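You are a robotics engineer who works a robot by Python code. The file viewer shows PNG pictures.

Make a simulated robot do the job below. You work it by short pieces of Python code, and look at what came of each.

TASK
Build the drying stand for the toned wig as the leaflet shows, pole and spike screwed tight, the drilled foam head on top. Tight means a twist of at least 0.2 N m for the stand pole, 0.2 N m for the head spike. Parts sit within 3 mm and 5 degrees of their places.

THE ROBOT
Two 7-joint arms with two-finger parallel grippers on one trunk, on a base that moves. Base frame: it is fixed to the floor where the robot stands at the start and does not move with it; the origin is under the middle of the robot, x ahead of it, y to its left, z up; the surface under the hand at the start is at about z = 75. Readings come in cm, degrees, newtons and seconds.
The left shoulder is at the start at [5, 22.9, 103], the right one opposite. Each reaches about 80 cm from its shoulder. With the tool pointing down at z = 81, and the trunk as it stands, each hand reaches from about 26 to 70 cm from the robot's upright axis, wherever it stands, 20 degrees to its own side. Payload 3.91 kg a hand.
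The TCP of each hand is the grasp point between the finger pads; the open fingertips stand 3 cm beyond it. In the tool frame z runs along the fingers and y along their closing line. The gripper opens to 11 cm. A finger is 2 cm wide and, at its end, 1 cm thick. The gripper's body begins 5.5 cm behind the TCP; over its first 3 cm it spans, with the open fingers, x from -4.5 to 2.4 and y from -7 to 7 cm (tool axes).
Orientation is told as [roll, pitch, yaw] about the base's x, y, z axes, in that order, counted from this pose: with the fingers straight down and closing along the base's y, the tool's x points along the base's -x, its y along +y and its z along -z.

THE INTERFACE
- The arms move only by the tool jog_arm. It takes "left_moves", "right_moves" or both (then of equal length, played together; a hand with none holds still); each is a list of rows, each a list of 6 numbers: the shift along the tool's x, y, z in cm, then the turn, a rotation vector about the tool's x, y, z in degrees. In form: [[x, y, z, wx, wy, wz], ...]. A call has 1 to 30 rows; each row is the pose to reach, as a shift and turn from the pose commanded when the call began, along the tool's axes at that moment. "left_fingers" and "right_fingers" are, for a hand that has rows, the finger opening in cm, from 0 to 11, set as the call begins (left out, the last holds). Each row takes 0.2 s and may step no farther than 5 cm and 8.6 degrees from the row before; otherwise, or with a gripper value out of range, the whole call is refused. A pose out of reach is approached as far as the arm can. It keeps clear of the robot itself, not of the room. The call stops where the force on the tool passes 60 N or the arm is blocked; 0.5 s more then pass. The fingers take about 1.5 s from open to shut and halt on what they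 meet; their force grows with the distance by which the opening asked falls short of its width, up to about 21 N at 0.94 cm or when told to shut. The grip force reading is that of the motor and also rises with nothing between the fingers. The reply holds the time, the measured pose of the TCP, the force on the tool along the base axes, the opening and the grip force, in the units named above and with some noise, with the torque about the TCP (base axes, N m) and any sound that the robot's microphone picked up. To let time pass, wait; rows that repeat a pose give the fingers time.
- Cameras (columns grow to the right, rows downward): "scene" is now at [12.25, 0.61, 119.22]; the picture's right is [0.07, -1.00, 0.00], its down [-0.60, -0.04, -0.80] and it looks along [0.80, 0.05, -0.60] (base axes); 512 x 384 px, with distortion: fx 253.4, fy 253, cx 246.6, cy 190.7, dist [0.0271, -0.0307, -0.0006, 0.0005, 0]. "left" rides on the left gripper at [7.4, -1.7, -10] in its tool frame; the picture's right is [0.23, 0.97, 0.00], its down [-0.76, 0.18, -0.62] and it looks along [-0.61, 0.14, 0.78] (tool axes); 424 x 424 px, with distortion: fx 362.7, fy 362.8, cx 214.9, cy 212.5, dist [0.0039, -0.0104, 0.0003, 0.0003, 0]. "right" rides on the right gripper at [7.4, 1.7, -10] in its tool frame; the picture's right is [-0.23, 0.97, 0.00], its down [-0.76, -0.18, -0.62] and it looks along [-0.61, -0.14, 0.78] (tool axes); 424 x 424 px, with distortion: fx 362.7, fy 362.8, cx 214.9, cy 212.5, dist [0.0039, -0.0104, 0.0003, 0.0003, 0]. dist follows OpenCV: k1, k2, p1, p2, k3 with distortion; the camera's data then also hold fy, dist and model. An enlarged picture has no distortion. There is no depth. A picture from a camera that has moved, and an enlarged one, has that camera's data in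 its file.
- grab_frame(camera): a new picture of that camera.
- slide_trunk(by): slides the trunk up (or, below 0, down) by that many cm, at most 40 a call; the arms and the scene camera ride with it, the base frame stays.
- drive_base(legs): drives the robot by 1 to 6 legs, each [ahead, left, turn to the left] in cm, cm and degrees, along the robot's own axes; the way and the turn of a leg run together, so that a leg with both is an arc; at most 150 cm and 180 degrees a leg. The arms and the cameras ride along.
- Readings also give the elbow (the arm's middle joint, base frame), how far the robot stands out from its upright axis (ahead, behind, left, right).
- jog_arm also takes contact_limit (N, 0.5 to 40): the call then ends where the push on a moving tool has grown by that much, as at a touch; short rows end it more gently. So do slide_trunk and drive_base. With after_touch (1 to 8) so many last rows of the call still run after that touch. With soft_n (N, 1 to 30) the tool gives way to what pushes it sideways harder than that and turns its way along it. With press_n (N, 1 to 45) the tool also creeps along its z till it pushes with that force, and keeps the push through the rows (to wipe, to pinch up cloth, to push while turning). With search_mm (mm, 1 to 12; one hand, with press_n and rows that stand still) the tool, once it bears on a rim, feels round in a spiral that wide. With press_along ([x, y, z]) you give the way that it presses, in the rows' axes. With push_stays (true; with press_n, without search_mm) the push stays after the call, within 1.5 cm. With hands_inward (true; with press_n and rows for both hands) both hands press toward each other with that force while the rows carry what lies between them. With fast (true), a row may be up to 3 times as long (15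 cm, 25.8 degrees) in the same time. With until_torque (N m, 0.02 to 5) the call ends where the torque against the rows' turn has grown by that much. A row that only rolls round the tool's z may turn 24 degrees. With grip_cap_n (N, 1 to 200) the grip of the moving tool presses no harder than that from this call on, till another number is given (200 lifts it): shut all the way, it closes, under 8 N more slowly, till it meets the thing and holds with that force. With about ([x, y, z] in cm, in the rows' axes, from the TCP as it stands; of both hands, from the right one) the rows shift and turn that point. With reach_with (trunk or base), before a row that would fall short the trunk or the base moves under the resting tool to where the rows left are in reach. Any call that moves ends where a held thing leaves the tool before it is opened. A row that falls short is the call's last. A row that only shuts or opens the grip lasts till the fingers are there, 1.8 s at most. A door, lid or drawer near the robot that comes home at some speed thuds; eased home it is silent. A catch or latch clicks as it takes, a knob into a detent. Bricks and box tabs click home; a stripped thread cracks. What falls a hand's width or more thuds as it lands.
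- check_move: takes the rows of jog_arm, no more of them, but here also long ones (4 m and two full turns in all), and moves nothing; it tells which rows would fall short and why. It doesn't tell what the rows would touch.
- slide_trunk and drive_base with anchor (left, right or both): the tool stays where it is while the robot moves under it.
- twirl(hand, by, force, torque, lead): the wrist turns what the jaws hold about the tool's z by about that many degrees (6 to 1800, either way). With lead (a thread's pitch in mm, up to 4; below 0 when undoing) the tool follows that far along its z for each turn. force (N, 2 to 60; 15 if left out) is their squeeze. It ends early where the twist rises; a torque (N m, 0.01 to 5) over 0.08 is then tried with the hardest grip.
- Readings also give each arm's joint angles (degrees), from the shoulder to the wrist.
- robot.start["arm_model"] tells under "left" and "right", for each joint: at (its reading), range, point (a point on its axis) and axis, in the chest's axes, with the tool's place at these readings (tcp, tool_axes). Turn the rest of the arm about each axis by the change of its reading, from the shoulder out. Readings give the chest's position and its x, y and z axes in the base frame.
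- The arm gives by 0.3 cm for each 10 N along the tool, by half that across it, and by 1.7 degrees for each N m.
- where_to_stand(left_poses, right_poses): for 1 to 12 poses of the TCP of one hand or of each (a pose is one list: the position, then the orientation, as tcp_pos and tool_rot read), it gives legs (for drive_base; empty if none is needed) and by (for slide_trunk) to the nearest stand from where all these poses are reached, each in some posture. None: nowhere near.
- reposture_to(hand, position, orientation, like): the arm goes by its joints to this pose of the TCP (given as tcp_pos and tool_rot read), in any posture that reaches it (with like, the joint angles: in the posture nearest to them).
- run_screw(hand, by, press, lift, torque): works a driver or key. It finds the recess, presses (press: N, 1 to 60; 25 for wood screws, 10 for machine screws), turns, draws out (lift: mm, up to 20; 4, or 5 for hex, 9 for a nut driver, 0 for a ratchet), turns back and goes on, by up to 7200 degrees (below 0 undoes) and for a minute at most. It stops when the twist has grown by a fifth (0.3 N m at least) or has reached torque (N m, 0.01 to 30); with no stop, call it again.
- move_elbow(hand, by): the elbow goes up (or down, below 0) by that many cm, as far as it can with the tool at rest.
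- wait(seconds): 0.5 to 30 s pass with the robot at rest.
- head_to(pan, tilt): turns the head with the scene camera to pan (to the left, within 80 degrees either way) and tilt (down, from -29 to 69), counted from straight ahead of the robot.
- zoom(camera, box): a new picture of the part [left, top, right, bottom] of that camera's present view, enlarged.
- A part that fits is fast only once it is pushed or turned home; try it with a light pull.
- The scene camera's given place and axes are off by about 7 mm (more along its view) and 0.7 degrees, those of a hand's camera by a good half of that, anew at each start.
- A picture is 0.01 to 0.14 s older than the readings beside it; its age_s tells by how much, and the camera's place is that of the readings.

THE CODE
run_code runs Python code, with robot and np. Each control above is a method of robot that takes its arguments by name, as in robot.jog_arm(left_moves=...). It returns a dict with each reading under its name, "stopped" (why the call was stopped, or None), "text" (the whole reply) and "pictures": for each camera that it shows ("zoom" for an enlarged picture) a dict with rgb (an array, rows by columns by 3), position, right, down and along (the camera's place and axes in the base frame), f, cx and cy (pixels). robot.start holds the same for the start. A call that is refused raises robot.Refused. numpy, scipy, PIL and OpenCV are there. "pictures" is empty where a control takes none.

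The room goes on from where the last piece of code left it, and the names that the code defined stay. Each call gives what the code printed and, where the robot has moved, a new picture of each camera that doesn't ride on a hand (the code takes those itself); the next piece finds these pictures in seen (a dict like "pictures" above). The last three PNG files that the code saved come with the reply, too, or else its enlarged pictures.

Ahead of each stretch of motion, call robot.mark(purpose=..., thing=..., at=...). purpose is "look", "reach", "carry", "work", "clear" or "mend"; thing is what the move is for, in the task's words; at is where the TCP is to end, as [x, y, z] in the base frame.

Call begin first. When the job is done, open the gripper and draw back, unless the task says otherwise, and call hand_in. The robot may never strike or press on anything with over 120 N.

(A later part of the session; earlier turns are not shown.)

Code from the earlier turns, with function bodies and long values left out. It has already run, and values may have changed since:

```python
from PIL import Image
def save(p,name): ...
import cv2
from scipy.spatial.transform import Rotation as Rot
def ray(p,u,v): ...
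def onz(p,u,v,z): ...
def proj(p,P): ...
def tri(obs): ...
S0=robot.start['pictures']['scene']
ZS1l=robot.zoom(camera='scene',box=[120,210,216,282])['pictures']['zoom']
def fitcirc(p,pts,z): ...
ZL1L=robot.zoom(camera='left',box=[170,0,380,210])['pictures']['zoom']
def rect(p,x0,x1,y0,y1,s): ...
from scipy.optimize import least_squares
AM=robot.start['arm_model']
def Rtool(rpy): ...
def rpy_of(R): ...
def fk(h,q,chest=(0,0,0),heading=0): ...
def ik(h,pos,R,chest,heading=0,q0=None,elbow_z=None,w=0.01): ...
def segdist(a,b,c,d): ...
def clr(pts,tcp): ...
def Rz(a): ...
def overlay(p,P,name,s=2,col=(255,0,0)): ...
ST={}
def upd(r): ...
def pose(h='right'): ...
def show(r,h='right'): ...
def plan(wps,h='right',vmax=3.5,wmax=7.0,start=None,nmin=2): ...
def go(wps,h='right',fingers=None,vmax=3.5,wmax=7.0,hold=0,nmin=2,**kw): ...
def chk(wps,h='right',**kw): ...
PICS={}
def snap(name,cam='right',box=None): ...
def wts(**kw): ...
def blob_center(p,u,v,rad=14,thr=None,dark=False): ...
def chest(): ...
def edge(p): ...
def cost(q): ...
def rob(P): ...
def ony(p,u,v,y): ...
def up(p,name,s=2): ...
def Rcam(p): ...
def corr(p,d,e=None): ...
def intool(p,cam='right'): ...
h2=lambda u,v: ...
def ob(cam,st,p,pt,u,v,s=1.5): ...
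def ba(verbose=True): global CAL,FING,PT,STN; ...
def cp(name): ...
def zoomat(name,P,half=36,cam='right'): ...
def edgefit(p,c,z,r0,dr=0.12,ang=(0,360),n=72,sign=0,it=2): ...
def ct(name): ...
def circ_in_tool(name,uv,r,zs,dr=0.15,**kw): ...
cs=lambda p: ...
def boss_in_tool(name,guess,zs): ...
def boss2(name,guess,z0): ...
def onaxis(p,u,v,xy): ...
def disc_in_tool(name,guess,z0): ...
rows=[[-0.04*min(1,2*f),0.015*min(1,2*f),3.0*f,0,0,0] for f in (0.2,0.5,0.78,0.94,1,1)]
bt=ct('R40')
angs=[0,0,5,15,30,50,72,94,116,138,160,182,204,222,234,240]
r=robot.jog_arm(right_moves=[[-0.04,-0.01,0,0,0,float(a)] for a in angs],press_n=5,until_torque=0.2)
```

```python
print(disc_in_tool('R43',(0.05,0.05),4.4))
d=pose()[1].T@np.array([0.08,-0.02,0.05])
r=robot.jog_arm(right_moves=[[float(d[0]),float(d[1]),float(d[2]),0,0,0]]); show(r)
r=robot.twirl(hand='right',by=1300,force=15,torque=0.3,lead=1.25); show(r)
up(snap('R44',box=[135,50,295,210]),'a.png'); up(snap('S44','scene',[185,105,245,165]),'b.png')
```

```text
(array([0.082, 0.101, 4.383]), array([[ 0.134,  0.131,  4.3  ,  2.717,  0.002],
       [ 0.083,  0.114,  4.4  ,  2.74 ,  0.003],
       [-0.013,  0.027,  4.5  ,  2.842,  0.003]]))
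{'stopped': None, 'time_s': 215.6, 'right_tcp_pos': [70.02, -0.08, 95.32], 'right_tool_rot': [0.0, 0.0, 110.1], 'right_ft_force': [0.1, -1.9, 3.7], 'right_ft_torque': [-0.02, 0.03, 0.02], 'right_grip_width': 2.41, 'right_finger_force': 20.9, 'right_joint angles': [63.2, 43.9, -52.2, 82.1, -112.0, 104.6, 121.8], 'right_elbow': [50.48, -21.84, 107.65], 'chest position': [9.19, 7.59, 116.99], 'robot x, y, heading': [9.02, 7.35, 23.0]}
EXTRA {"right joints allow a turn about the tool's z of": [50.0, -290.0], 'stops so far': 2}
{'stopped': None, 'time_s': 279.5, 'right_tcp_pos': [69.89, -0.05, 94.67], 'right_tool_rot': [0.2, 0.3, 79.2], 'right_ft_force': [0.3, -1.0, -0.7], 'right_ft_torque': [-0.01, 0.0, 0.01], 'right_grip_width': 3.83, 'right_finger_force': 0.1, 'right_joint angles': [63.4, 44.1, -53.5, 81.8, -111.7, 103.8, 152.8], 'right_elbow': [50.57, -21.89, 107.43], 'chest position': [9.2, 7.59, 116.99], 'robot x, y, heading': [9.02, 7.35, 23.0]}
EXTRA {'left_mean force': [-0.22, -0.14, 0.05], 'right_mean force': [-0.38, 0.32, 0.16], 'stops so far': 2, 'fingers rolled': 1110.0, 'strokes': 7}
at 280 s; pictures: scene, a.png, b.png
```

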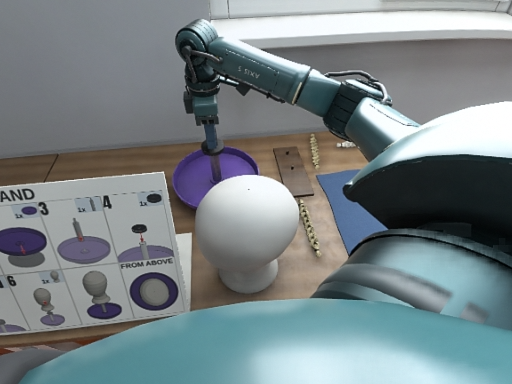

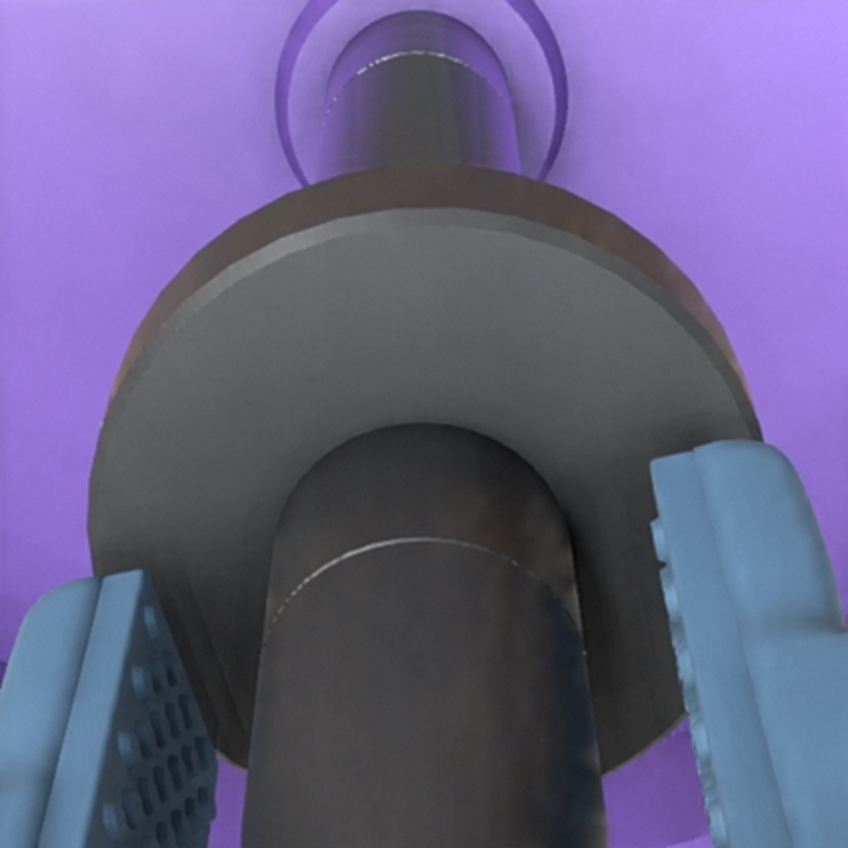

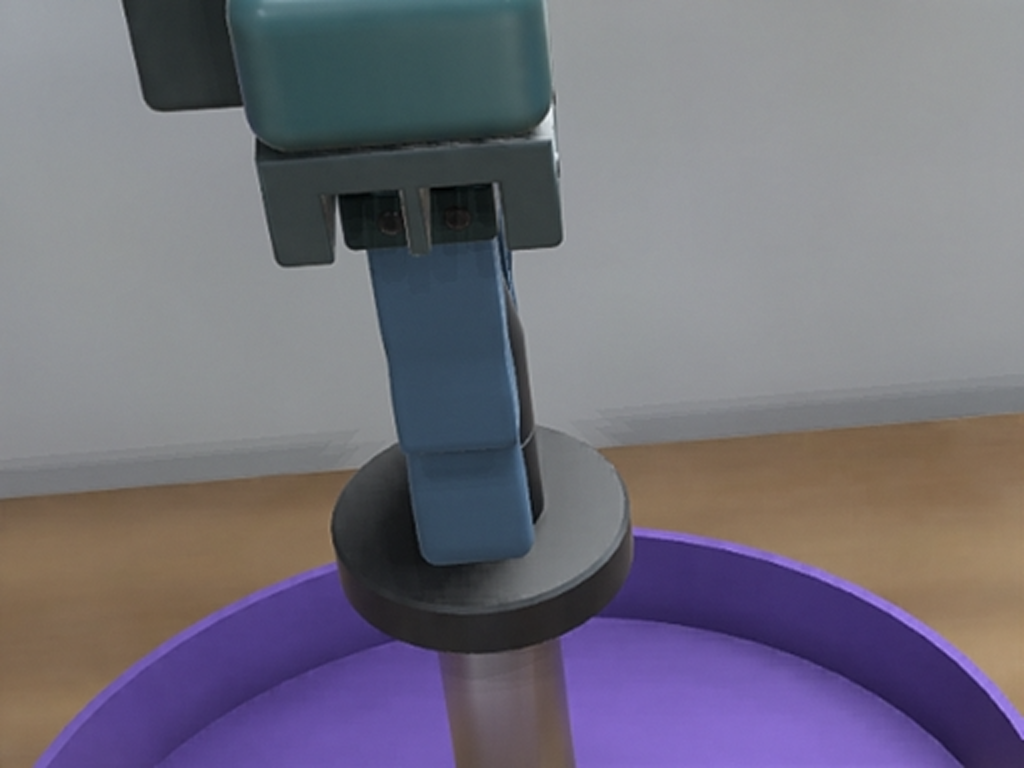

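```python
bt=ct('R44')
for z in (3.8,3.95,4.1):
    c0=onz(bt,*h2(420,423),z)[:2]+np.array([-1.22,-0.28]); print('spike',z,edgefit(bt,c0,z,1.24,0.08,ang=(-50,60),n=50,sign=1))
    c0=onz(bt,*h2(425,224),z)[:2]+np.array([-2.68,-0.62]); print('disc',z,edgefit(bt,c0,z,2.754,0.05,ang=(-60,85),n=50))
r=robot.twirl(hand='right',by=540,force=15,torque=0.3,lead=1.25); show(r)
up(snap('R45',box=[135,50,295,210]),'a.png'); up(snap('S45','scene',[185,105,245,165]),'b.png')
```

```text
spike 3.8 (array([0.117, 0.031]), 1.2277, 50, 0.0025)
disc 3.8 (array([0.151, 0.112]), 2.7454, 8, 0.002)
spike 3.95 (array([0.034, 0.013]), 1.2403, 50, 0.0022)
disc 3.95 (array([0.031, 0.084]), 2.8078, 8, 0.0032)
spike 4.1 (array([-0.047, -0.006]), 1.2525, 50, 0.0023)
disc 4.1 (array([-0.044,  0.071]), 2.8299, 7, 0.0019)
{'stopped': 'the twist at the wrist rose to the torque asked for', 'time_s': 302.5, 'right_tcp_pos': [69.91, -0.06, 94.65], 'right_tool_rot': [0.0, 0.2, 149.2], 'right_ft_force': [-0.4, -0.3, -0.8], 'right_ft_torque': [0.0, -0.01, 0.01], 'right_grip_width': 3.82, 'right_finger_force': 0.1, 'right_joint angles': [66.9, 45.9, -59.6, 82.0, -108.0, 100.5, 83.8], 'right_elbow': [50.49, -22.67, 109.13], 'chest position': [9.2, 7.59, 116.99], 'robot x, y, heading': [9.02, 7.35, 23.0]}
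EXTRA {'left_mean force': [-0.05, 0.1, -0.11], 'right_mean force': [-0.11, 0.06, 0.12], 'stops so far': 2, 'fingers rolled': 108.0, 'strokes': 3}
at 303 s; pictures: scene, a.png, b.png
```

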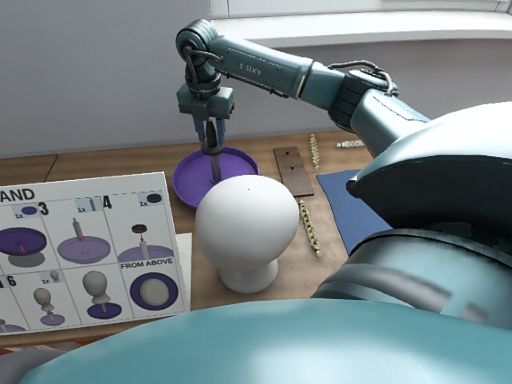

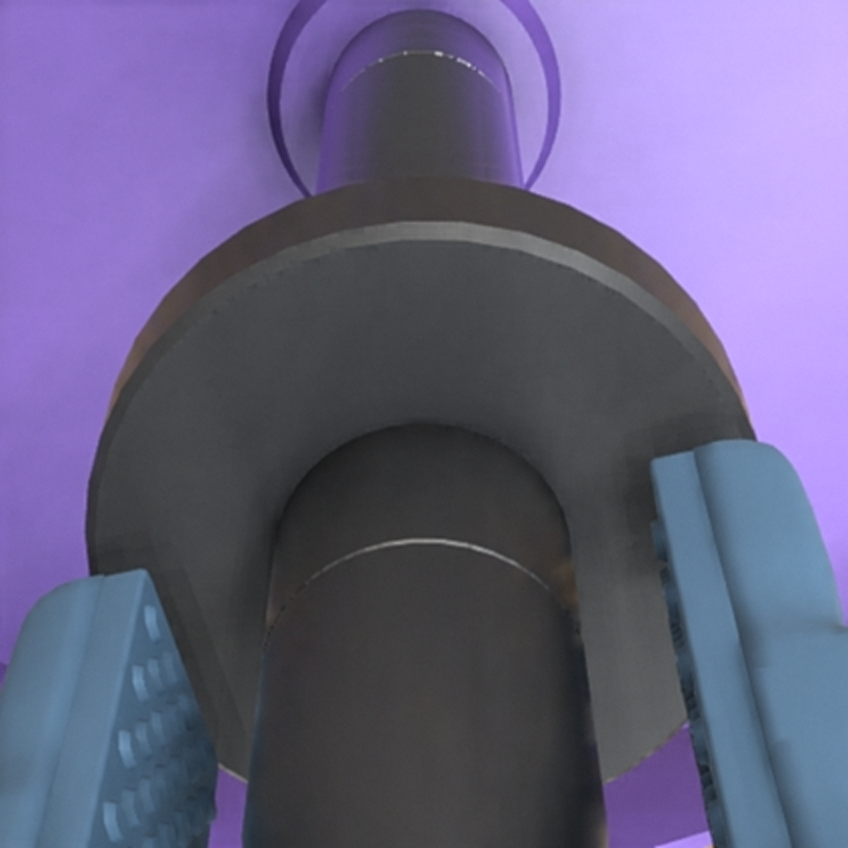

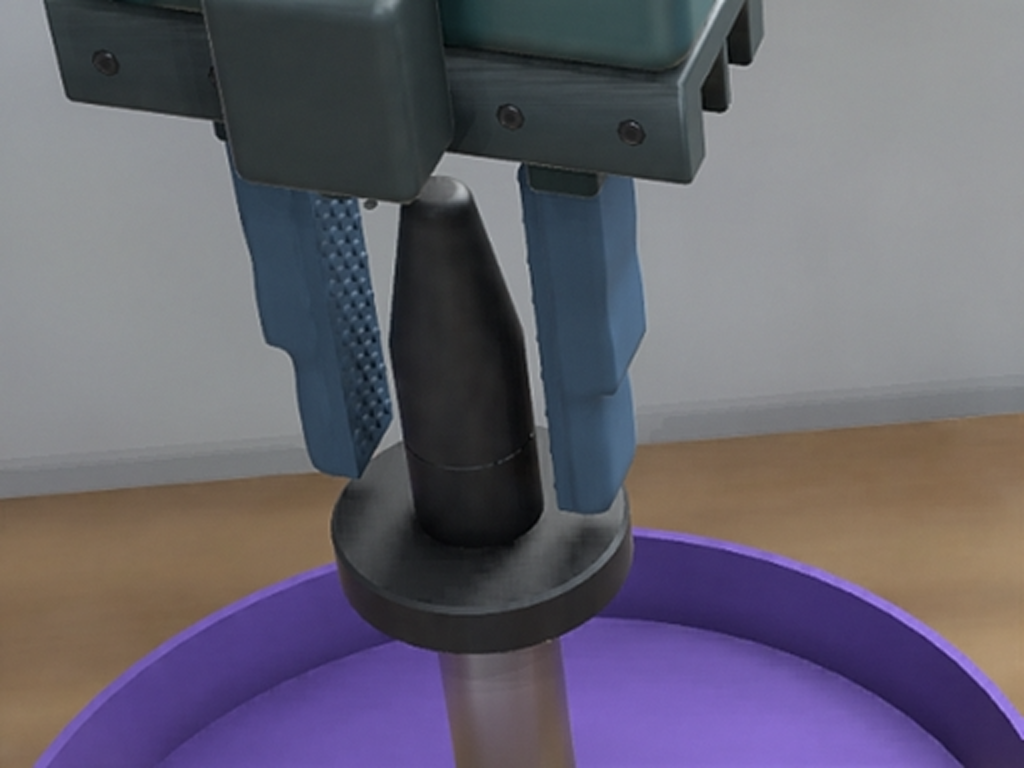

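```python
r=robot.jog_arm(right_moves=[[0,0,0,0,0,0]],right_fingers=0,grip_cap_n=200); show(r)
r=robot.jog_arm(right_moves=[[0,0,0,0,0,a] for a in (0.5,1.0,1.5,2.0,2.5,3.0,3.5,4.0,5,6,7,8)],until_torque=0.3); show(r)
```

```text
{'stopped': None, 'time_s': 303.3, 'right_tcp_pos': [69.91, -0.06, 94.65], 'right_tool_rot': [0.0, 0.2, 149.3], 'right_ft_force': [-0.6, -0.4, -0.3], 'right_ft_torque': [0.01, 0.02, 0.01], 'right_grip_width': 2.41, 'right_finger_force': 21.3, 'right_joint angles': [66.9, 45.9, -59.6, 82.0, -108.0, 100.5, 83.8], 'right_elbow': [50.49, -22.67, 109.13], 'chest position': [9.2, 7.59, 116.99], 'robot x, y, heading': [9.02, 7.35, 23.0]}
EXTRA {'left_mean force': [-0.19, 0.19, -0.21], 'right_mean force': [0.14, -0.1, 0.28], "right joints allow a turn about the tool's z of": [90.0, -250.0], 'stops so far': 2}
{'stopped': 'stopped in row 4 (right hand): the torque grew by the amount asked; the commanded pose is now the measured one', 'time_s': 304.9, 'right_tcp_pos': [69.91, -0.06, 94.65], 'right_tool_rot': [0.0, 0.2, 148.1], 'right_ft_force': [0.5, -0.2, 0.1], 'right_ft_torque': [0.01, -0.01, -0.02], 'right_grip_width': 2.41, 'right_finger_force': 20.9, 'right_joint angles': [66.9, 45.9, -59.5, 82.0, -108.1, 100.5, 85.1], 'right_elbow': [50.53, -22.41, 108.74], 'chest position': [9.2, 7.59, 116.99], 'robot x, y, heading': [9.02, 7.35, 23.0]}
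EXTRA {"right joints allow a turn about the tool's z of": [90.0, -260.0], 'stops so far': 2, 'stopped in row 4 (right hand)': 'the torque grew by the amount asked; the commanded pose is now the measured one'}
at 305 s; pictures: scene
```

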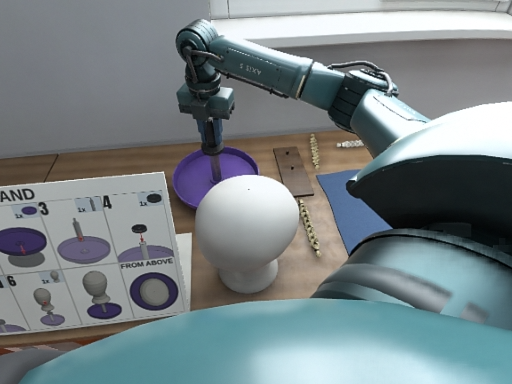

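```python
snap('S46h','scene',[185,165,315,305])
ims=[]
for k in ['S2h','S3h','S4h','S6h','S46h']:
    im=PICS[k]['rgb']; print(k,im.shape)
up(PICS['S46h'],'a.png'); up(PICS['S3h'],'b.png'); up(PICS['S2h'],'c.png')
```

```text
S2h (384, 512, 3)
S3h (384, 512, 3)
S4h (384, 512, 3)
S6h (384, 512, 3)
S46h (384, 512, 3)
at 305 s; pictures: a.png, b.png, c.png
```

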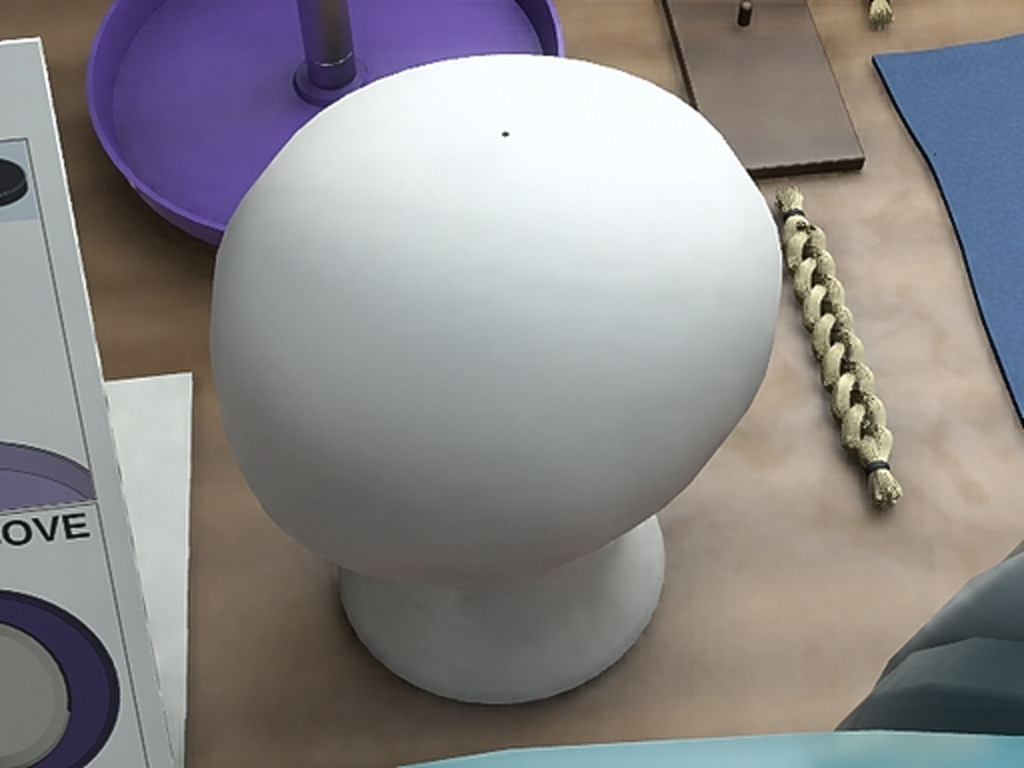

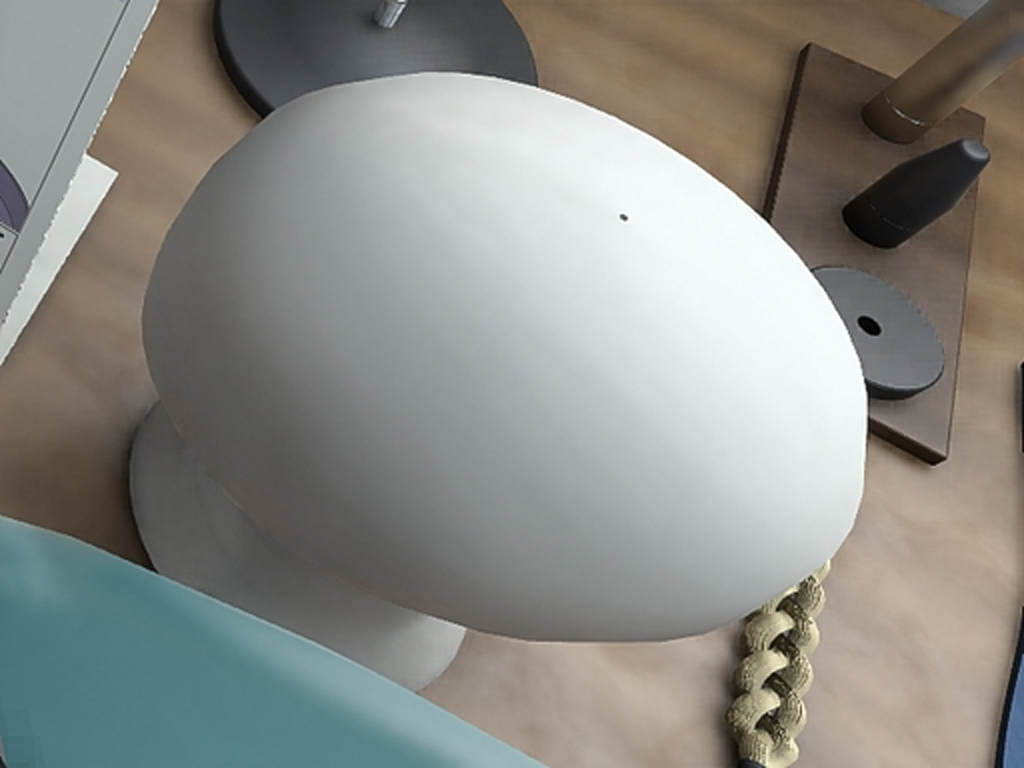

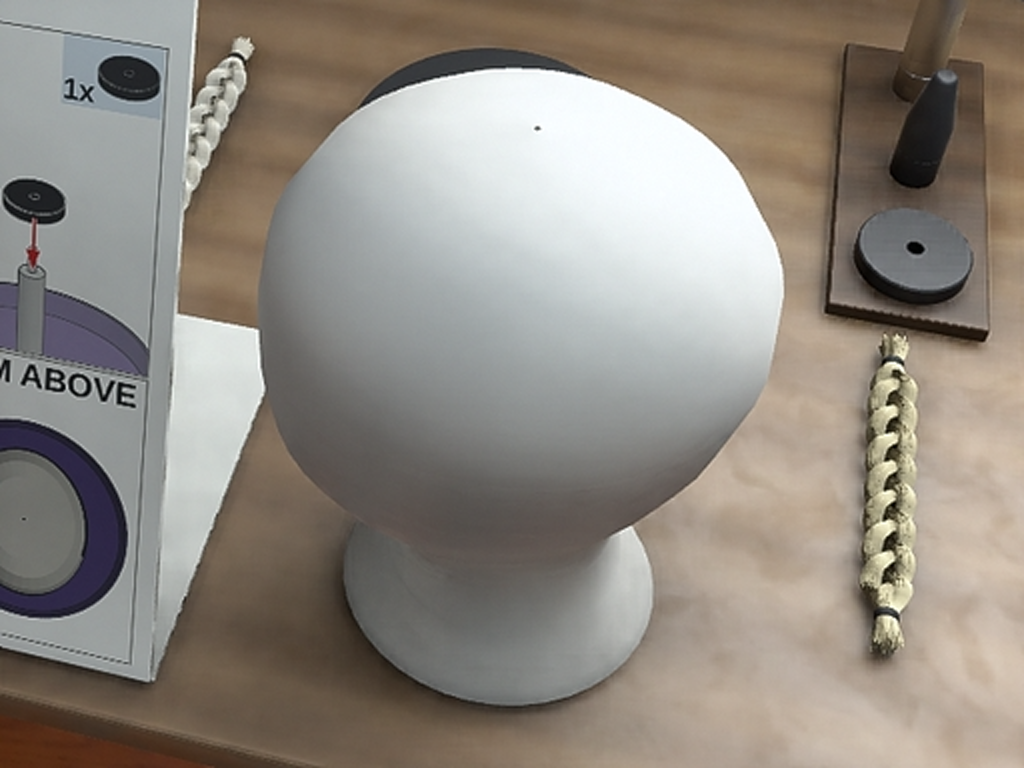

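```python
b2=[h2(*t) for t in [(344,575),(356,625),(400,675),(450,698),(505,706),(570,694),(625,660),(653,600),(645,550),(354,525)]]
b46=[h2(*t) for t in [(340,580),(352,630),(390,670),(440,695),(500,704),(570,691),(630,651),(660,600),(664,550)]]
for z in (75.1,75.5):
    print(fitcirc(cp('S2h'),b2,z)); print(fitcirc(cp('S46h'),b46,z))
print('dot',tri([(cp('S2h'),*h2(537,128)),(cp('S46h'),*h2(505,133)),(cp('S3h'),*h2(623,217))]))
SIL=[(cp('S2h'),[h2(*t) for t in [(510,68),(420,81),(345,120),(285,190),(262,265),(260,335),(270,410),(300,472),(350,518),(640,520),(700,473),(768,380),(784,280),(740,172),(690,120),(600,80)]]),
     (cp('S46h'),[h2(*t) for t in [(520,54),(420,66),(330,105),(255,180),(215,260),(210,350),(228,440),(270,520),(335,565),(660,512),(700,475),(765,375),(782,260),(748,172),(690,108),(610,65)]]),
     (cp('S3h'),[h2(*t) for t in [(430,71),(310,90),(215,162),(160,245),(142,320),(158,395),(470,628),(560,642),(700,636),(820,570),(860,505),(867,400),(830,300),(765,218),(660,138),(540,88)]]),
     (cs(S0),[(190+u/5-.4,130+v/5-.4) for u,v in [(410,90),(300,104),(190,165),(135,260),(119,390),(135,510),(185,592),(250,640),(515,635),(625,535),(690,425),(703,320),(660,200),(590,135),(500,98)]])]
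ZS=np.array([81,83,85,88,91,94,97,99.5,101.5,102.6])
def rings(x):
    cx,cy,phi=x[:3]; n_=len(ZS); a=x[3:3+n_]; ratio=x[3+n_]; off=x[4+n_:]
    t=np.linspace(0,2*np.pi,72,endpoint=False); out=[]
    u=np.array([np.cos(phi),np.sin(phi)]); v=np.array([-u[1],u[0]])
    for z,ai,oi in zip(ZS,a,off):
        P=np.array([cx,cy])+oi*u+ai*np.cos(t)[:,None]*u+ai*ratio*np.sin(t)[:,None]*v
        out.append(np.c_[P,np.full(72,z)])
    return np.concatenate(out)
def f(x):
    P=rings(x); e=[]
    for p,pts in SIL:
        hull=cv2.convexHull(proj(p,P).astype(np.float32))
        sc=np.linalg.norm(p['position']-np.array([43.4,-1.2,93]))/p['f']
        e+=[cv2.pointPolygonTest(hull,(float(u),float(v)),True)*sc/0.05 for u,v in pts]
    n_=len(ZS); e+=list((x[3:3+n_]-x0[3:3+n_])/1.0)+list(x[4+n_:]/0.6)+list(np.diff(x[4+n_:])/0.3)+[(x[0]-43.4)/.2,(x[1]+1.2)/.2,(x[3+n_]-0.82)/0.05]
    return e
x0=np.r_[43.4,-1.2,np.radians(85),[4.3,5.2,6.8,8.3,9.2,9.4,8.7,7.2,4.6,1.8],0.82,np.zeros(len(ZS))]
s=least_squares(f,x0,diff_step=1e-3,x_scale=1.0,loss='soft_l1')
xs=s.x; print(s.cost,xs[:2],np.degrees(xs[2]),'a',xs[3:13],'ratio',xs[13],'off',xs[14:])
HEADX=xs
big=rect(ZS1l,21,29.5,15.5,28.5,70); Image.fromarray(big).save('a.png')
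big=rect(ZL1L,21,29.5,15,28.5,70); Image.fromarray(big).save('b.png')
```

```text
(array([44.316, -1.101]), np.float64(6.8776473205432636), array([ 0.054,  0.129,  0.042, -0.102, -0.14 , -0.066,  0.168,  0.148,
       -0.164, -0.08 ]))
(array([44.474, -1.324]), np.float64(7.1031384059971785), array([-0.126,  0.173,  0.07 , -0.055, -0.121, -0.051,  0.087,  0.103,
       -0.087]))
(array([44.091, -1.09 ]), np.float64(6.830290820523458), array([ 0.054,  0.128,  0.042, -0.101, -0.139, -0.066,  0.167,  0.147,
       -0.163, -0.079]))
(array([44.301, -1.271]), np.float64(7.052821507194672), array([-0.125,  0.172,  0.07 , -0.054, -0.12 , -0.051,  0.087,  0.103,
       -0.087]))
dot (array([ 43.631,  -1.203, 102.695]), [0.02517916255171242, 0.056602178910110934, 0.036965440877368125])
46.33963167024516 [43.733 -0.835] 79.17930316641393 a [4.172 5.163 6.261 8.063 8.757 9.048 8.644 7.307 5.06  1.8  ] ratio 0.833495684998124 off [ 0.552  0.546  0.661  1.009  0.459 -0.017 -0.226 -0.315 -0.564 -0.471]
at 305 s; pictures: a.png, b.png
```

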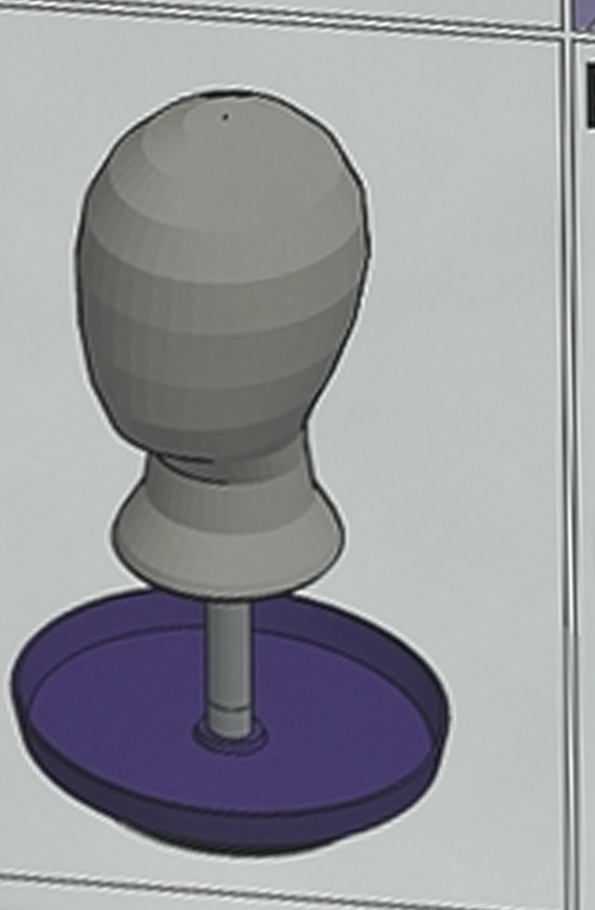

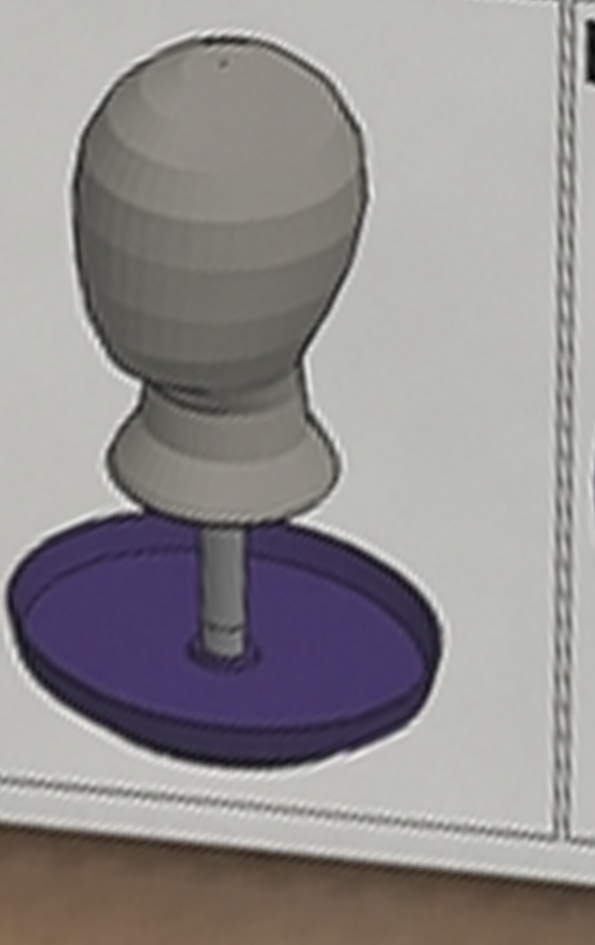

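```python
def Rside(psi,tilt=0):
    # tool z along heading psi, tilted down by tilt; camera (tool x) on top
    c,s=np.cos(np.radians(psi)),np.sin(np.radians(psi)); t=np.radians(tilt)
    z=np.array([c*np.cos(t),s*np.cos(t),-np.sin(t)]); x=np.array([c*np.sin(t),s*np.sin(t),np.cos(t)])
    return np.c_[x,np.cross(z,x),z]
HA=np.array([43.6,-1.2,0])
def sim(wps,q,ch,hd,start,verbose=True,every=3):
    rows=plan(wps,start=start,wmax=8); p0,R0_=start; Q=[]
    for i,w in enumerate(rows):
        p=p0+R0_@np.array(w[:3]); R=R0_@Rot.from_rotvec(np.radians(w[3:])).as_matrix()
        q,e,pts=ik('right',p,R,ch,hd,q0=q,w=0.05); Q.append(q)
        if verbose and (i%every==0 or i==len(rows)-1): print(i,np.round(p,1),np.round(q),round(e,1),'elb',np.round(pts[3]),'wr',np.round(pts[5]))
    return q,(p,R)
q=np.array(ST['right_joint angles']); ch,hd=chest(); st=pose()
q,st=sim([([69.9,-0.1,103],Rside(-25,90)),([69,-8,108],Rside(-10,80))],q,ch,hd,st)
for G in [(-14,17,23),(-14,17,0)]:
    print(G)
    chG=np.array([G[0],G[1],ch[2]]); pG,RG,_=fk('right',q,chG,G[2]); print(pG)
    u=np.array([np.cos(np.radians(-10)),np.sin(np.radians(-10)),0])
    q2,st2=sim([(HA-13*u+[0,-3,101],Rside(-10,50)),(HA-12*u+[0,0,86],Rside(-10,12)),(HA-9*u+[0,0,82.3],Rside(-10,5)),(HA-1.5*u+[0,0,82],Rside(-10,5))],q,chG,G[2],(pG,RG))
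    q3,st3=sim([(HA-1.5*u+[0,0,92],Rside(-10,5)),(HA+[2,-4,107],Rside(20,5))],q2,chG,G[2],st2)
    pH,RH,_=fk('right',q3,ch,hd); print('after drive',pH)
    u2=np.array([np.cos(np.radians(80)),np.sin(np.radians(80)),0])
    q4,st4=sim([(np.array([69.8,-0.1,107])-1.5*u2,Rside(80,5)),(np.array([69.8,-0.1,98])-1.5*u2,Rside(80,5))],q3,ch,hd,(pH,RH))
```

```text
0 [69.9 -0.1 95.8] [  68.   46.  -59.   82. -108.  102.   85.] 0.0 elb [ 51. -23. 109.] wr [ 70.  -0. 115.]
3 [ 69.9  -0.3 103.8] [  76.   45.  -57.   82. -104.  111.   78.] 0.0 elb [ 52. -22. 113.] wr [ 70.  -0. 123.]
6 [ 69.1  -6.9 107.7] [  78.   57.  -55.   93. -104.  111.   64.] 0.0 elb [ 49. -28. 114.] wr [ 66.  -6. 127.]
7 [ 69.  -8. 108.] [  78.   60.  -55.   95. -104.  110.   61.] 0.0 elb [ 48. -29. 114.] wr [ 66.  -7. 127.]
(-14, 17, 23)
[ 45.803   1.419 108.   ]
0 [ 44.5   1.1 107.8] [  76.   62.  -55.   99. -104.  109.   64.] 0.0 elb [ 24. -20. 114.] wr [ 41.   2. 126.]
3 [ 35.8  -1.  105.5] [  69.   79.  -54.  130. -107.  100.   78.] 0.0 elb [ 18. -27. 115.] wr [ 28.   0. 123.]
6 [30.8 -1.8 99.6] [  50.   82.  -59.  144. -142.   93.   93.] 3.3 elb [ 16. -28. 114.] wr [ 22.   1. 113.]
9 [31.2  0.3 90.8] [  96.   42. -147.  139. -164.  113.  150.] 2.5 elb [ 29. -11. 118.] wr [14.  7. 99.]
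12 [34.9  0.3 82.3] [  78.   27. -147.  108. -164.  115.  160.] 3.8 elb [ 30.  -4. 109.] wr [19. 11. 86.]
15 [42.1 -0.9 82. ] [  80.   29. -147.   99. -164.  106.  156.] 3.9 elb [ 30.  -4. 111.] wr [25. 10. 85.]
0 [42.1 -0.9 83.3] [  82.   30. -147.  102. -164.  107.  155.] 4.0 elb [ 30.  -5. 112.] wr [25. 10. 86.]
3 [42.1 -0.9 92.3] [  98.   38. -147.  119. -164.  109.  147.] 4.2 elb [ 30.  -9. 119.] wr [24. 10. 96.]
6 [ 43.7  -2.9 101.6] [ 156.  147. -147.  135. -160.   40.   24.] 6.0 elb [ -2. -22.  93.] wr [ 23. -11. 106.]
9 [ 45.6  -5.2 107. ] [ 170.  147. -147.  127. -136.   43.   -1.] 0.7 elb [  4. -20.  92.] wr [ 28. -12. 109.]
after drive [ 68.475 -15.198 107.167]
0 [ 68.5 -14.6 107.2] [ 170.  146. -147.  126. -131.   42.   -4.] 0.1 elb [ 27. -29.  92.] wr [ 51. -22. 109.]
3 [ 68.9 -10.1 107.2] [ 170.  140. -147.  119.  -97.   44.  -29.] 2.0 elb [ 29. -32.  94.] wr [ 54. -24. 109.]
6 [ 69.3  -5.2 107.1] [ 170.  135. -147.  114.  -72.   54.  -47.] 6.4 elb [ 30. -33.  96.] wr [ 55. -26. 110.]
9 [ 69.5  -1.6 104.8] [ 170.  138. -147.  112.  -65.   65.  -56.] 10.9 elb [ 29. -32.  95.] wr [ 56. -27. 108.]
12 [69.5 -1.6 98. ] [ 170.  147. -147.  108.  -70.   71.  -63.] 11.5 elb [ 27. -29.  92.] wr [ 55. -27. 102.]
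(-14, 17, 0)
[ 34.961 -20.709 108.   ]
0 [ 34.6 -19.4 107.9] [  77.   59.  -55.   97. -104.  110.   63.] 0.0 elb [  8. -32. 114.] wr [ 31. -18. 127.]
3 [ 32.4 -10.6 106.4] [  74.   56.  -57.  115. -110.  105.   70.] 0.0 elb [  9. -31. 113.] wr [ 26.  -9. 124.]
6 [ 30.8  -2.4 101.7] [  68.   50.  -67.  131. -135.  100.   80.] 0.0 elb [ 11. -28. 110.] wr [ 19.  -0. 117.]
9 [31.   0.1 93.8] [ 101.   33. -134.  131. -164.   89.  129.] 0.0 elb [ 18. -21. 121.] wr [ 15.   3. 103.]
12 [32.5  0.8 84.3] [  87.    5. -147.  108. -164.  106.  152.] 2.8 elb [ 22.  -8. 114.] wr [15.  9. 90.]
15 [40.8 -0.7 82. ] [  85.    5. -147.   88. -164.   91.  148.] 3.2 elb [ 22.  -7. 112.] wr [24.  9. 87.]
16 [42.1 -0.9 82. ] [  85.    5. -147.   85. -164.   89.  147.] 3.1 elb [ 22.  -7. 112.] wr [25.  8. 87.]
0 [42.1 -0.9 83.3] [  87.    6. -147.   88. -164.   89.  147.] 3.0 elb [ 22.  -8. 114.] wr [25.  8. 88.]
3 [42.1 -0.9 92.3] [ 101.   10. -147.  103. -164.   90.  146.] 2.3 elb [ 21. -10. 121.] wr [24.  6. 96.]
6 [ 43.7  -2.9 101.6] [ 121.   20. -147.  114. -164.   71.  137.] 3.8 elb [ 17. -16. 131.] wr [ 26.   2. 108.]
9 [ 45.6  -5.2 107. ] [  23.   22.   -5.  110. -145.   44.   -5.] 0.0 elb [  4. -17.  91.] wr [ 28. -12. 109.]
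after drive [ 72.737  10.432 107.   ]
0 [ 72.5   9.5 107. ] [  22.   25.   -5.  110. -137.   43.   -8.] 0.0 elb [ 39. -19.  92.] wr [ 59.  -4. 109.]
3 [ 70.8   3.3 107. ] [ 19.  35.   6. 103. -91.  53. -41.] 0.0 elb [ 39. -24.  94.] wr [ 63. -14. 109.]
6 [ 69.5  -1.6 104.6] [ 19.  37.  12.  91. -72.  72. -60.] 0.0 elb [ 39. -25.  94.] wr [ 66. -20. 106.]
9 [69.5 -1.6 98. ] [ 15.  33.  12.  85. -72.  73. -70.] 0.0 elb [ 37. -24.  93.] wr [ 66. -20. 100.]
at 305 s; pictures: none, as the robot has not moved
```

```python
def uvec(psi): return np.array([np.cos(np.radians(psi)),np.sin(np.radians(psi)),0])
def ikp(p,R,ch,hd,q0,elb_y=-30,w=0.02):
    rg=np.array(AM['right']['range']); q0=np.clip(np.array(q0,float),rg[:,0]+1,rg[:,1]-1)
    def f(q):
        pp,Rq,pts=fk('right',q,ch,hd)
        ey=(Rz(-hd)@(pts[3]-ch))[1]
        return list(pp-p)+list(np.degrees(Rot.from_matrix(Rq@R.T).as_rotvec())*0.5)+[0.05*(ey-elb_y)]+list(w*0.05*(q-q0))
    s=least_squares(f,q0,bounds=(rg[:,0],rg[:,1])); pp,Rq,pts=fk('right',s.x,ch,hd)
    return s.x,np.linalg.norm(pp-p),pts
for psi in (5,15):
  for G in [(-10,20,10),(-10,24,0),(-7,28,-12),(-10,15,0)]:
    for cz in (117,127):
        chG=np.array([G[0],G[1],cz]); out=[]
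        for d,z in ((13,85),(1.5,82)):
            q,e,pts=ikp(HA-d*uvec(psi)+[0,0,z],Rside(psi,5),chG,G[2],[0,15,0,80,-30,25,-110])
            out.append(f"{np.round(q).astype(int)} e{e:.1f} elb{np.round(Rz(-G[2])@(pts[3]-chG)).astype(int)} wr{np.round(Rz(-G[2])@(pts[5]-chG)).astype(int)}")
        print(psi,G,cz,*out)
for psi in (95,105):
  for H_ in [(9,7,23),(7,3,15),(8,-2,8)]:
    for cz in (117,127):
        chH=np.array([H_[0],H_[1],cz]); out=[]
        for z in (107,98):
            q,e,pts=ikp(np.array([69.8,-0.1,z])-1.5*uvec(psi),Rside(psi,5),chH,H_[2],[30,30,0,70,-80,70,-60],elb_y=-38)
            out.append(f"{np.round(q).astype(int)} e{e:.1f} elb{np.round(pts[3]).astype(int)}")
        print(psi,H_,cz,*out)
```

```text
5 (-10, 20, 10) 117 [-38  13   1 122 -87 -11 -81] e0.0 elb[-12 -30 -25] wr[ 17 -27 -30] [ -15   13   -1  102  -66   -9 -101] e0.0 elb[ -1 -30 -30] wr[ 29 -28 -33]
5 (-10, 20, 10) 127 [ -32    1    7  100   -4   17 -172] e0.0 elb[-10 -24 -27] wr[ 17 -27 -40] [ -10    3    6   79   -4   16 -172] e0.0 elb[  2 -25 -31] wr[ 29 -28 -43]
5 (-10, 24, 0) 117 [ -29   15    0  118  -16   -3 -151] e0.0 elb[ -8 -31 -27] wr[ 22 -28 -30] [  -7   14   -6   96  -29   -3 -138] e0.0 elb[  4 -30 -30] wr[ 33 -27 -33]
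5 (-10, 24, 0) 127 [ -25   11   -2   95    2   15 -172] e0.0 elb[ -6 -29 -28] wr[ 22 -28 -40] [  -2   10   -6   71    2   16 -172] e0.0 elb[  6 -28 -31] wr[ 33 -27 -43]
5 (-7, 28, -12) 117 [ -22   25   -9  114   11   -2 -172] e0.0 elb[ -4 -36 -27] wr[ 25 -27 -30] [   1   19  -18   91   -9   -1 -153] e0.0 elb[  7 -32 -29] wr[ 36 -24 -33]
5 (-7, 28, -12) 127 [ -19   13   -5   92  -30   17 -141] e0.0 elb[ -3 -30 -29] wr[ 25 -27 -40] [   5   14  -20   66    4   18 -169] e0.0 elb[ 10 -30 -30] wr[ 36 -24 -43]
5 (-10, 15, 0) 117 [ -25   14  -17  118  -69  -17 -105] e0.0 elb[ -6 -30 -28] wr[ 22 -19 -30] [ -2  15 -24  95 -69 -20 -98] e0.0 elb[  6 -30 -30] wr[ 33 -18 -33]
5 (-10, 15, 0) 127 [ -24   -4   -3   96  -14   14 -172] e0.0 elb[ -6 -21 -29] wr[ 22 -19 -40] [  -2   -6   -1   71  -15   16 -172] e0.0 elb[  6 -20 -31] wr[ 33 -18 -43]
15 (-10, 20, 10) 117 [ -38   13   12  119  -62   10 -101] e0.0 elb[-12 -30 -25] wr[ 17 -33 -30] [-15  13   5 101 -88   8 -79] e0.0 elb[ -1 -30 -30] wr[ 29 -32 -33]
15 (-10, 20, 10) 127 [ -32   13    7   97  -15   21 -152] e0.0 elb[ -9 -30 -27] wr[ 17 -33 -40] [ -10   13    0   77  -13   19 -155] e0.0 elb[  2 -30 -30] wr[ 29 -32 -43]
15 (-10, 24, 0) 117 [-27  13  12 114 -84  21 -80] e0.0 elb[ -7 -30 -28] wr[ 23 -33 -30] [ -6  13   1  93 -87  15 -80] e0.0 elb[  4 -30 -30] wr[ 34 -30 -33]
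15 (-10, 24, 0) 127 [ -22   13    6   92  -43   25 -127] e0.0 elb[ -5 -30 -29] wr[ 23 -33 -40] [   0   13   -5   69  -28   23 -141] e0.0 elb[  7 -30 -30] wr[ 34 -30 -43]
15 (-7, 28, -12) 117 [-19  13   9 109 -87  31 -79] e0.0 elb[ -3 -30 -29] wr[ 27 -33 -30] [  1  14  -7  88 -84  21 -84] e0.0 elb[  8 -30 -30] wr[ 37 -27 -33]
15 (-7, 28, -12) 127 [ -15   13    3   87  -58   33 -114] e0.0 elb[ -1 -30 -30] wr[ 27 -33 -40] [   7   14  -15   62  -33   27 -135] e0.0 elb[ 11 -30 -30] wr[ 37 -27 -43]
15 (-10, 15, 0) 117 [ -26   18   -9  117    4   -3 -172] e0.0 elb[ -6 -32 -27] wr[ 23 -24 -30] [  -3   15  -17   95  -33   -4 -134] e0.0 elb[  5 -30 -30] wr[ 34 -21 -33]
15 (-10, 15, 0) 127 [ -22   13  -10   95   -5   14 -166] e0.0 elb[ -4 -30 -29] wr[ 23 -24 -40] [   1    9  -16   71    1   16 -172] e0.0 elb[  7 -27 -31] wr[ 34 -21 -43]
95 (9, 7, 23) 117 [ 35  28  17  76 -78  98 -62] e0.0 elb[ 44 -19  96] [ 29  28  13  69 -76  95 -76] e0.0 elb[ 42 -20  94]
95 (9, 7, 23) 127 [ 28  28  13  67 -76  95 -78] e0.0 elb[ 42 -20 104] [ 28  29   6  51 -73  93 -95] e0.0 elb[ 42 -20 104]
95 (7, 3, 15) 117 [ 51  30 -18  61 -63  83 -72] e0.0 elb[ 43 -27 101] [ 48  30 -27  52 -56  81 -87] e0.0 elb[ 42 -27 100]
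95 (7, 3, 15) 127 [ 48  31 -29  50 -54  80 -89] e0.0 elb[ 42 -27 110] [  58   27  -70   25  -18   82 -114] e0.0 elb[ 45 -24 112]
95 (8, -2, 8) 117 [ 74  30 -73  54 -22  65 -89] e0.0 elb[ 45 -34 110] [  70   25  -82   43  -12   68 -103] e0.0 elb[ 45 -32 107]
95 (8, -2, 8) 127 [  69   24  -82   41  -12   69 -104] e0.0 elb[ 45 -31 117] [  62    9  -71   10  -22   83 -114] e0.6 elb[ 44 -23 113]
105 (9, 7, 23) 117 [ 43  28  14  64 -77 108 -67] e0.0 elb[ 47 -18  99] [ 38  29  10  55 -77 106 -82] e0.0 elb[ 45 -19  97]
105 (9, 7, 23) 127 [ 38  29   9  54 -77 106 -84] e0.0 elb[ 45 -19 107] [  41   29   -2   32  -75  105 -104] e0.0 elb[ 46 -18 108]
105 (7, 3, 15) 117 [ 63  31 -35  45 -50  92 -82] e0.0 elb[ 46 -26 106] [  65   30  -63   30  -28   91 -101] e0.0 elb[ 46 -25 106]
105 (7, 3, 15) 127 [  66   29  -67   27  -25   92 -104] e0.0 elb[ 46 -24 116] [  60   17  -26    8  -67   99 -114] e1.7 elb[ 46 -19 114]
105 (8, -2, 8) 117 [ 80  20 -84  33 -12  84 -96] e0.0 elb[ 46 -29 112] [  72   10  -77   12  -20   93 -105] e0.4 elb[ 46 -23 108]
105 (8, -2, 8) 127 [  71    9  -72   11  -24   93 -106] e0.5 elb[ 46 -23 118] [  62    6  -34    8  -63   92 -112] e2.8 elb[ 44 -22 114]
at 305 s; pictures: none, as the robot has not moved
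```

```python
HP=rings(HEADX)
def headclr(P):
    # distance of points to the head model (rings incl. neck and base), rough
    ex=[]
    t=np.linspace(0,2*np.pi,60)
    for z,r_ in [(75.5,6.8),(77,5.8),(78.7,4.8),(80,4.5)]: ex.append(np.c_[43.6+r_*np.cos(t),-1.2+r_*np.sin(t),np.full(60,z)])
    H=np.concatenate([HP]+ex); return np.min(np.linalg.norm(P[:,None]-H[None],axis=2))
GP=np.array([[x,y,z] for x in(-1,1) for y in(-6.5,-5.5,5.5,6.5) for z in (3,0,-3)]+[[x,y,z] for x in(-4.5,0,2.4) for y in(-7,-3.5,0,3.5,7) for z in(-5.5,-8.5,-12)]+[[x,y,z] for x in (6,9,10.5) for y in (0,3.5) for z in(-9,-13)]+[[x,y,-19] for x in(-6,0,6) for y in(-5,5)])
def hand_clear(p,R):
    P=p+GP@R.T; on=np.array([edge(a)<1 for a in P])
    return round(float(headclr(P)),1),(round(float(P[on,2].min()-75),1) if on.any() else None)
q=np.array(ST['right_joint angles']); ch,hd=chest(); st=pose()
q1,st1=sim([([69.9,-0.1,102.5],Rside(-31,90)),([67,-12,104.5],Rside(-20,84)),([58,-29,103],Rside(10,70))],q,ch,hd,st)
G=(-10,24,0); chG=np.array([G[0],G[1],ch[2]])
psi=12
qT,e,pts=ikp(HA-14*uvec(psi)+[0,0,84.5],Rside(psi,5),chG,G[2],[-27,13,12,114,-84,21,-80]); print(np.round(qT),e)
for t in np.linspace(0,1,11):
    p,R,pts=fk('right',q1+(qT-q1)*t,chG,G[2]); print(round(t,1),np.round(p),np.round(R[:,2],1),hand_clear(p,R),np.round(pts[3]))
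for d,z in [(14,84.5),(9,82.3),(1.5,82),(1,82),(0.5,82)]:
    for tilt in (0,5): print(d,tilt,hand_clear(HA-d*uvec(psi)+[0,0,z],Rside(psi,tilt)),np.round(headclr((HA-d*uvec(psi)+[0,0,z]+GP[24:]@Rside(psi,tilt).T)),1))
print(wts(right_poses=[list(map(float,HA-14*uvec(psi)+[0,0,84.5]))+list(map(float,rpy_of(Rside(psi,5)))),list(map(float,HA-1.5*uvec(psi)+[0,0,82]))+list(map(float,rpy_of(Rside(psi,5))))]))
print(wts(right_poses=[[-85,0,100,0,0,0]]),wts(left_poses=[[-85,40,100,0,0,0]]))
```

```text
0 [69.9 -0.1 95.9] [  68.   46.  -59.   82. -107.  102.   85.] 0.0 elb [ 51. -23. 109.] wr [ 70.  -0. 115.]
3 [ 69.5  -2.2 103.5] [  75.   49.  -57.   85. -104.  110.   82.] 0.0 elb [ 51. -24. 112.] wr [ 69.  -2. 123.]
6 [ 67.2 -11.5 104.5] [  71.   66.  -54.   98. -101.  108.   70.] 0.0 elb [ 46. -32. 114.] wr [ 65. -11. 123.]
9 [ 63.4 -20.4 104.3] [ 66.  89. -54. 110. -96.  93.  51.] 0.0 elb [ 37. -39. 117.] wr [ 60. -20. 123.]
12 [ 58.7 -28.  103.3] [ 68. 113. -66. 118. -89.  71.  24.] 0.0 elb [ 26. -42. 122.] wr [ 53. -29. 121.]
13 [ 58. -29. 103.] [ 69. 116. -69. 119. -87.  68.  19.] 0.0 elb [ 24. -42. 122.] wr [ 52. -30. 121.]
[-30.  13.   9. 115. -81.  15. -84.] 6.02974917542153e-05
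0.0 [ 21. -29. 103.] [ 0.3 -0.1 -0.9] (21.4, None) [-16. -28. 122.]
0.1 [ 27. -23. 101.] [ 0.4  0.  -0.9] (13.8, 24.0) [-10. -29. 121.]
0.2 [ 31. -15.  99.] [ 0.4  0.2 -0.9] (7.9, 20.8) [ -5. -30. 119.]
0.3 [33. -8. 97.] [ 0.4  0.4 -0.8] (2.1, 18.6) [ -1. -30. 115.]
0.4 [34. -1. 96.] [ 0.4  0.6 -0.7] (0.8, 17.5) [  1. -28. 110.]
0.5 [34.  4. 95.] [ 0.4  0.7 -0.5] (0.4, 17.5) [  1. -26. 104.]
0.6 [35.  7. 95.] [ 0.5  0.8 -0.3] (0.8, 17.6) [ -0. -24.  99.]
0.7 [35.  8. 95.] [ 0.6  0.8 -0.2] (0.4, 16.0) [ -3. -20.  94.]
0.8 [35.  6. 93.] [ 0.7  0.7 -0. ] (0.3, 13.6) [ -8. -16.  91.]
0.9 [34.  2. 89.] [ 0.9  0.5 -0. ] (0.7, 9.9) [-13. -11.  90.]
1.0 [30. -4. 85.] [ 1.   0.2 -0.1] (6.2, 8.2) [-18.  -6.  90.]
14 0 (6.2, 8.5) 13.0
14 5 (6.2, 8.2) 12.7
9 0 (3.2, 2.8) 8.1
9 5 (3.3, 6.0) 8.4
1.5 0 (0.4, 2.5) 1.3
1.5 5 (0.3, 3.0) 1.9
1 0 (0.1, 2.5) 0.9
1 5 (0.1, 3.0) 1.4
0.5 0 (0.1, 2.5) 0.6
0.5 5 (0.2, 3.0) 0.9
([[0.0, 7.5, 0.0]], 0.0, '->', 6.3, 14.5, 23, 'edge', 29.6, 'leg', 53.9)
([[-30.0, 22.5, 0.0], [0.0, 0.0, -60.0]], 0.0, '->', -27.2, 16.6, -37, 'edge', 63.0, 'leg', 80.7) ([[-30.0, 22.5, 0.0], [0.0, 0.0, 15.0]], 0.0, '->', -27.2, 16.6, 38, 'edge', 63.0, 'leg', 80.7)
at 305 s; pictures: scene
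```

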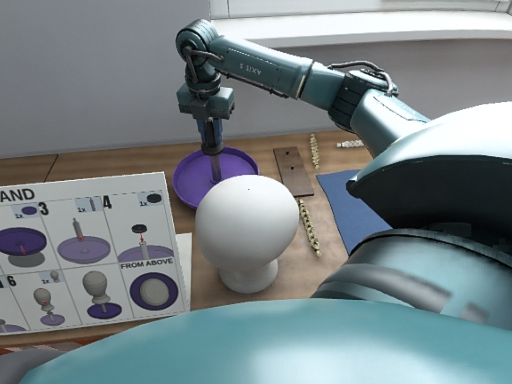

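```python
def jpath(qa,qb,chG,hdG,n=21):
    out=[];L=0;pp=None
    for t in np.linspace(0,1,n):
        p,R,pts=fk('right',qa+(qb-qa)*t,chG,hdG); c=hand_clear(p,R); out.append((c[0],99 if c[1] is None else c[1],np.linalg.norm((p-chG)[:2])))
        if pp is not None: L+=np.linalg.norm(p-pp)
        pp=p
    return np.array(out).min(0),round(L)
for G in [(-10,24,0),(-14,22,0),(-12,22,-8)]:
    chG=np.array([G[0],G[1],ch[2]])
    for P,ps in [((24,-6,86),12),((24,-12,86),20),((24,-18,88),25),((26,-22,90),30)]:
        qT,e,pts=ikp(np.array(P,float),Rside(ps,5),chG,G[2],[-27,13,12,114,-84,21,-80],elb_y=-32)
        print(G,P,ps,np.round(qT),round(e,1),jpath(q1,qT,chG,G[2]))
```

```text
(-10, 24, 0) (24, -6, 86) 12 [ -43.   16.   14.  122.  -56.   15. -105.] 0.0 (array([ 0.5  , 12.   , 42.504]), 61)
(-10, 24, 0) (24, -12, 86) 20 [-37.  15.  29. 113. -63.  39. -93.] 0.0 (array([ 0.1  , 12.   , 47.261]), 58)
(-10, 24, 0) (24, -18, 88) 25 [-27.  15.  43. 105. -69.  60. -84.] 0.0 (array([ 0.3  , 11.7  , 52.307]), 56)
(-10, 24, 0) (26, -22, 90) 30 [-10.  14.  54.  96. -80.  82. -78.] 0.0 (array([ 4.5  , 13.7  , 57.577]), 55)
(-14, 22, 0) (24, -6, 86) 12 [-35.  16.   8. 120. -79.  11. -84.] 0.0 (array([ 1.1  , 13.9  , 45.455]), 58)
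(-14, 22, 0) (24, -12, 86) 20 [-31.  16.  24. 112. -71.  35. -86.] 0.0 (array([ 0.3  , 12.3  , 49.013]), 57)
(-14, 22, 0) (24, -18, 88) 25 [-22.  15.  38. 105. -75.  56. -81.] 0.0 (array([ 0.1  , 11.7  , 53.305]), 55)
(-14, 22, 0) (26, -22, 90) 30 [ -7.  15.  48.  96. -83.  76. -77.] 0.0 (array([ 5.9  , 13.7  , 58.075]), 54)
(-12, 22, -8) (24, -6, 86) 12 [-30.  17.   2. 119. -90.  14. -76.] 0.0 (array([ 1.4  , 13.4  , 45.056]), 55)
(-12, 22, -8) (24, -12, 86) 20 [-25.  16.  17. 111. -77.  38. -83.] 0.0 (array([ 0.4  , 12.2  , 48.711]), 54)
(-12, 22, -8) (24, -18, 88) 25 [-17.  15.  30. 104. -79.  58. -79.] 0.0 (array([ 2.8  , 11.7  , 53.065]), 52)
(-12, 22, -8) (26, -22, 90) 30 [ -3.  15.  38.  95. -85.  75. -76.] 0.0 (array([ 8.4  , 13.7  , 57.753]), 50)
at 305 s; pictures: none, as the robot has not moved
```

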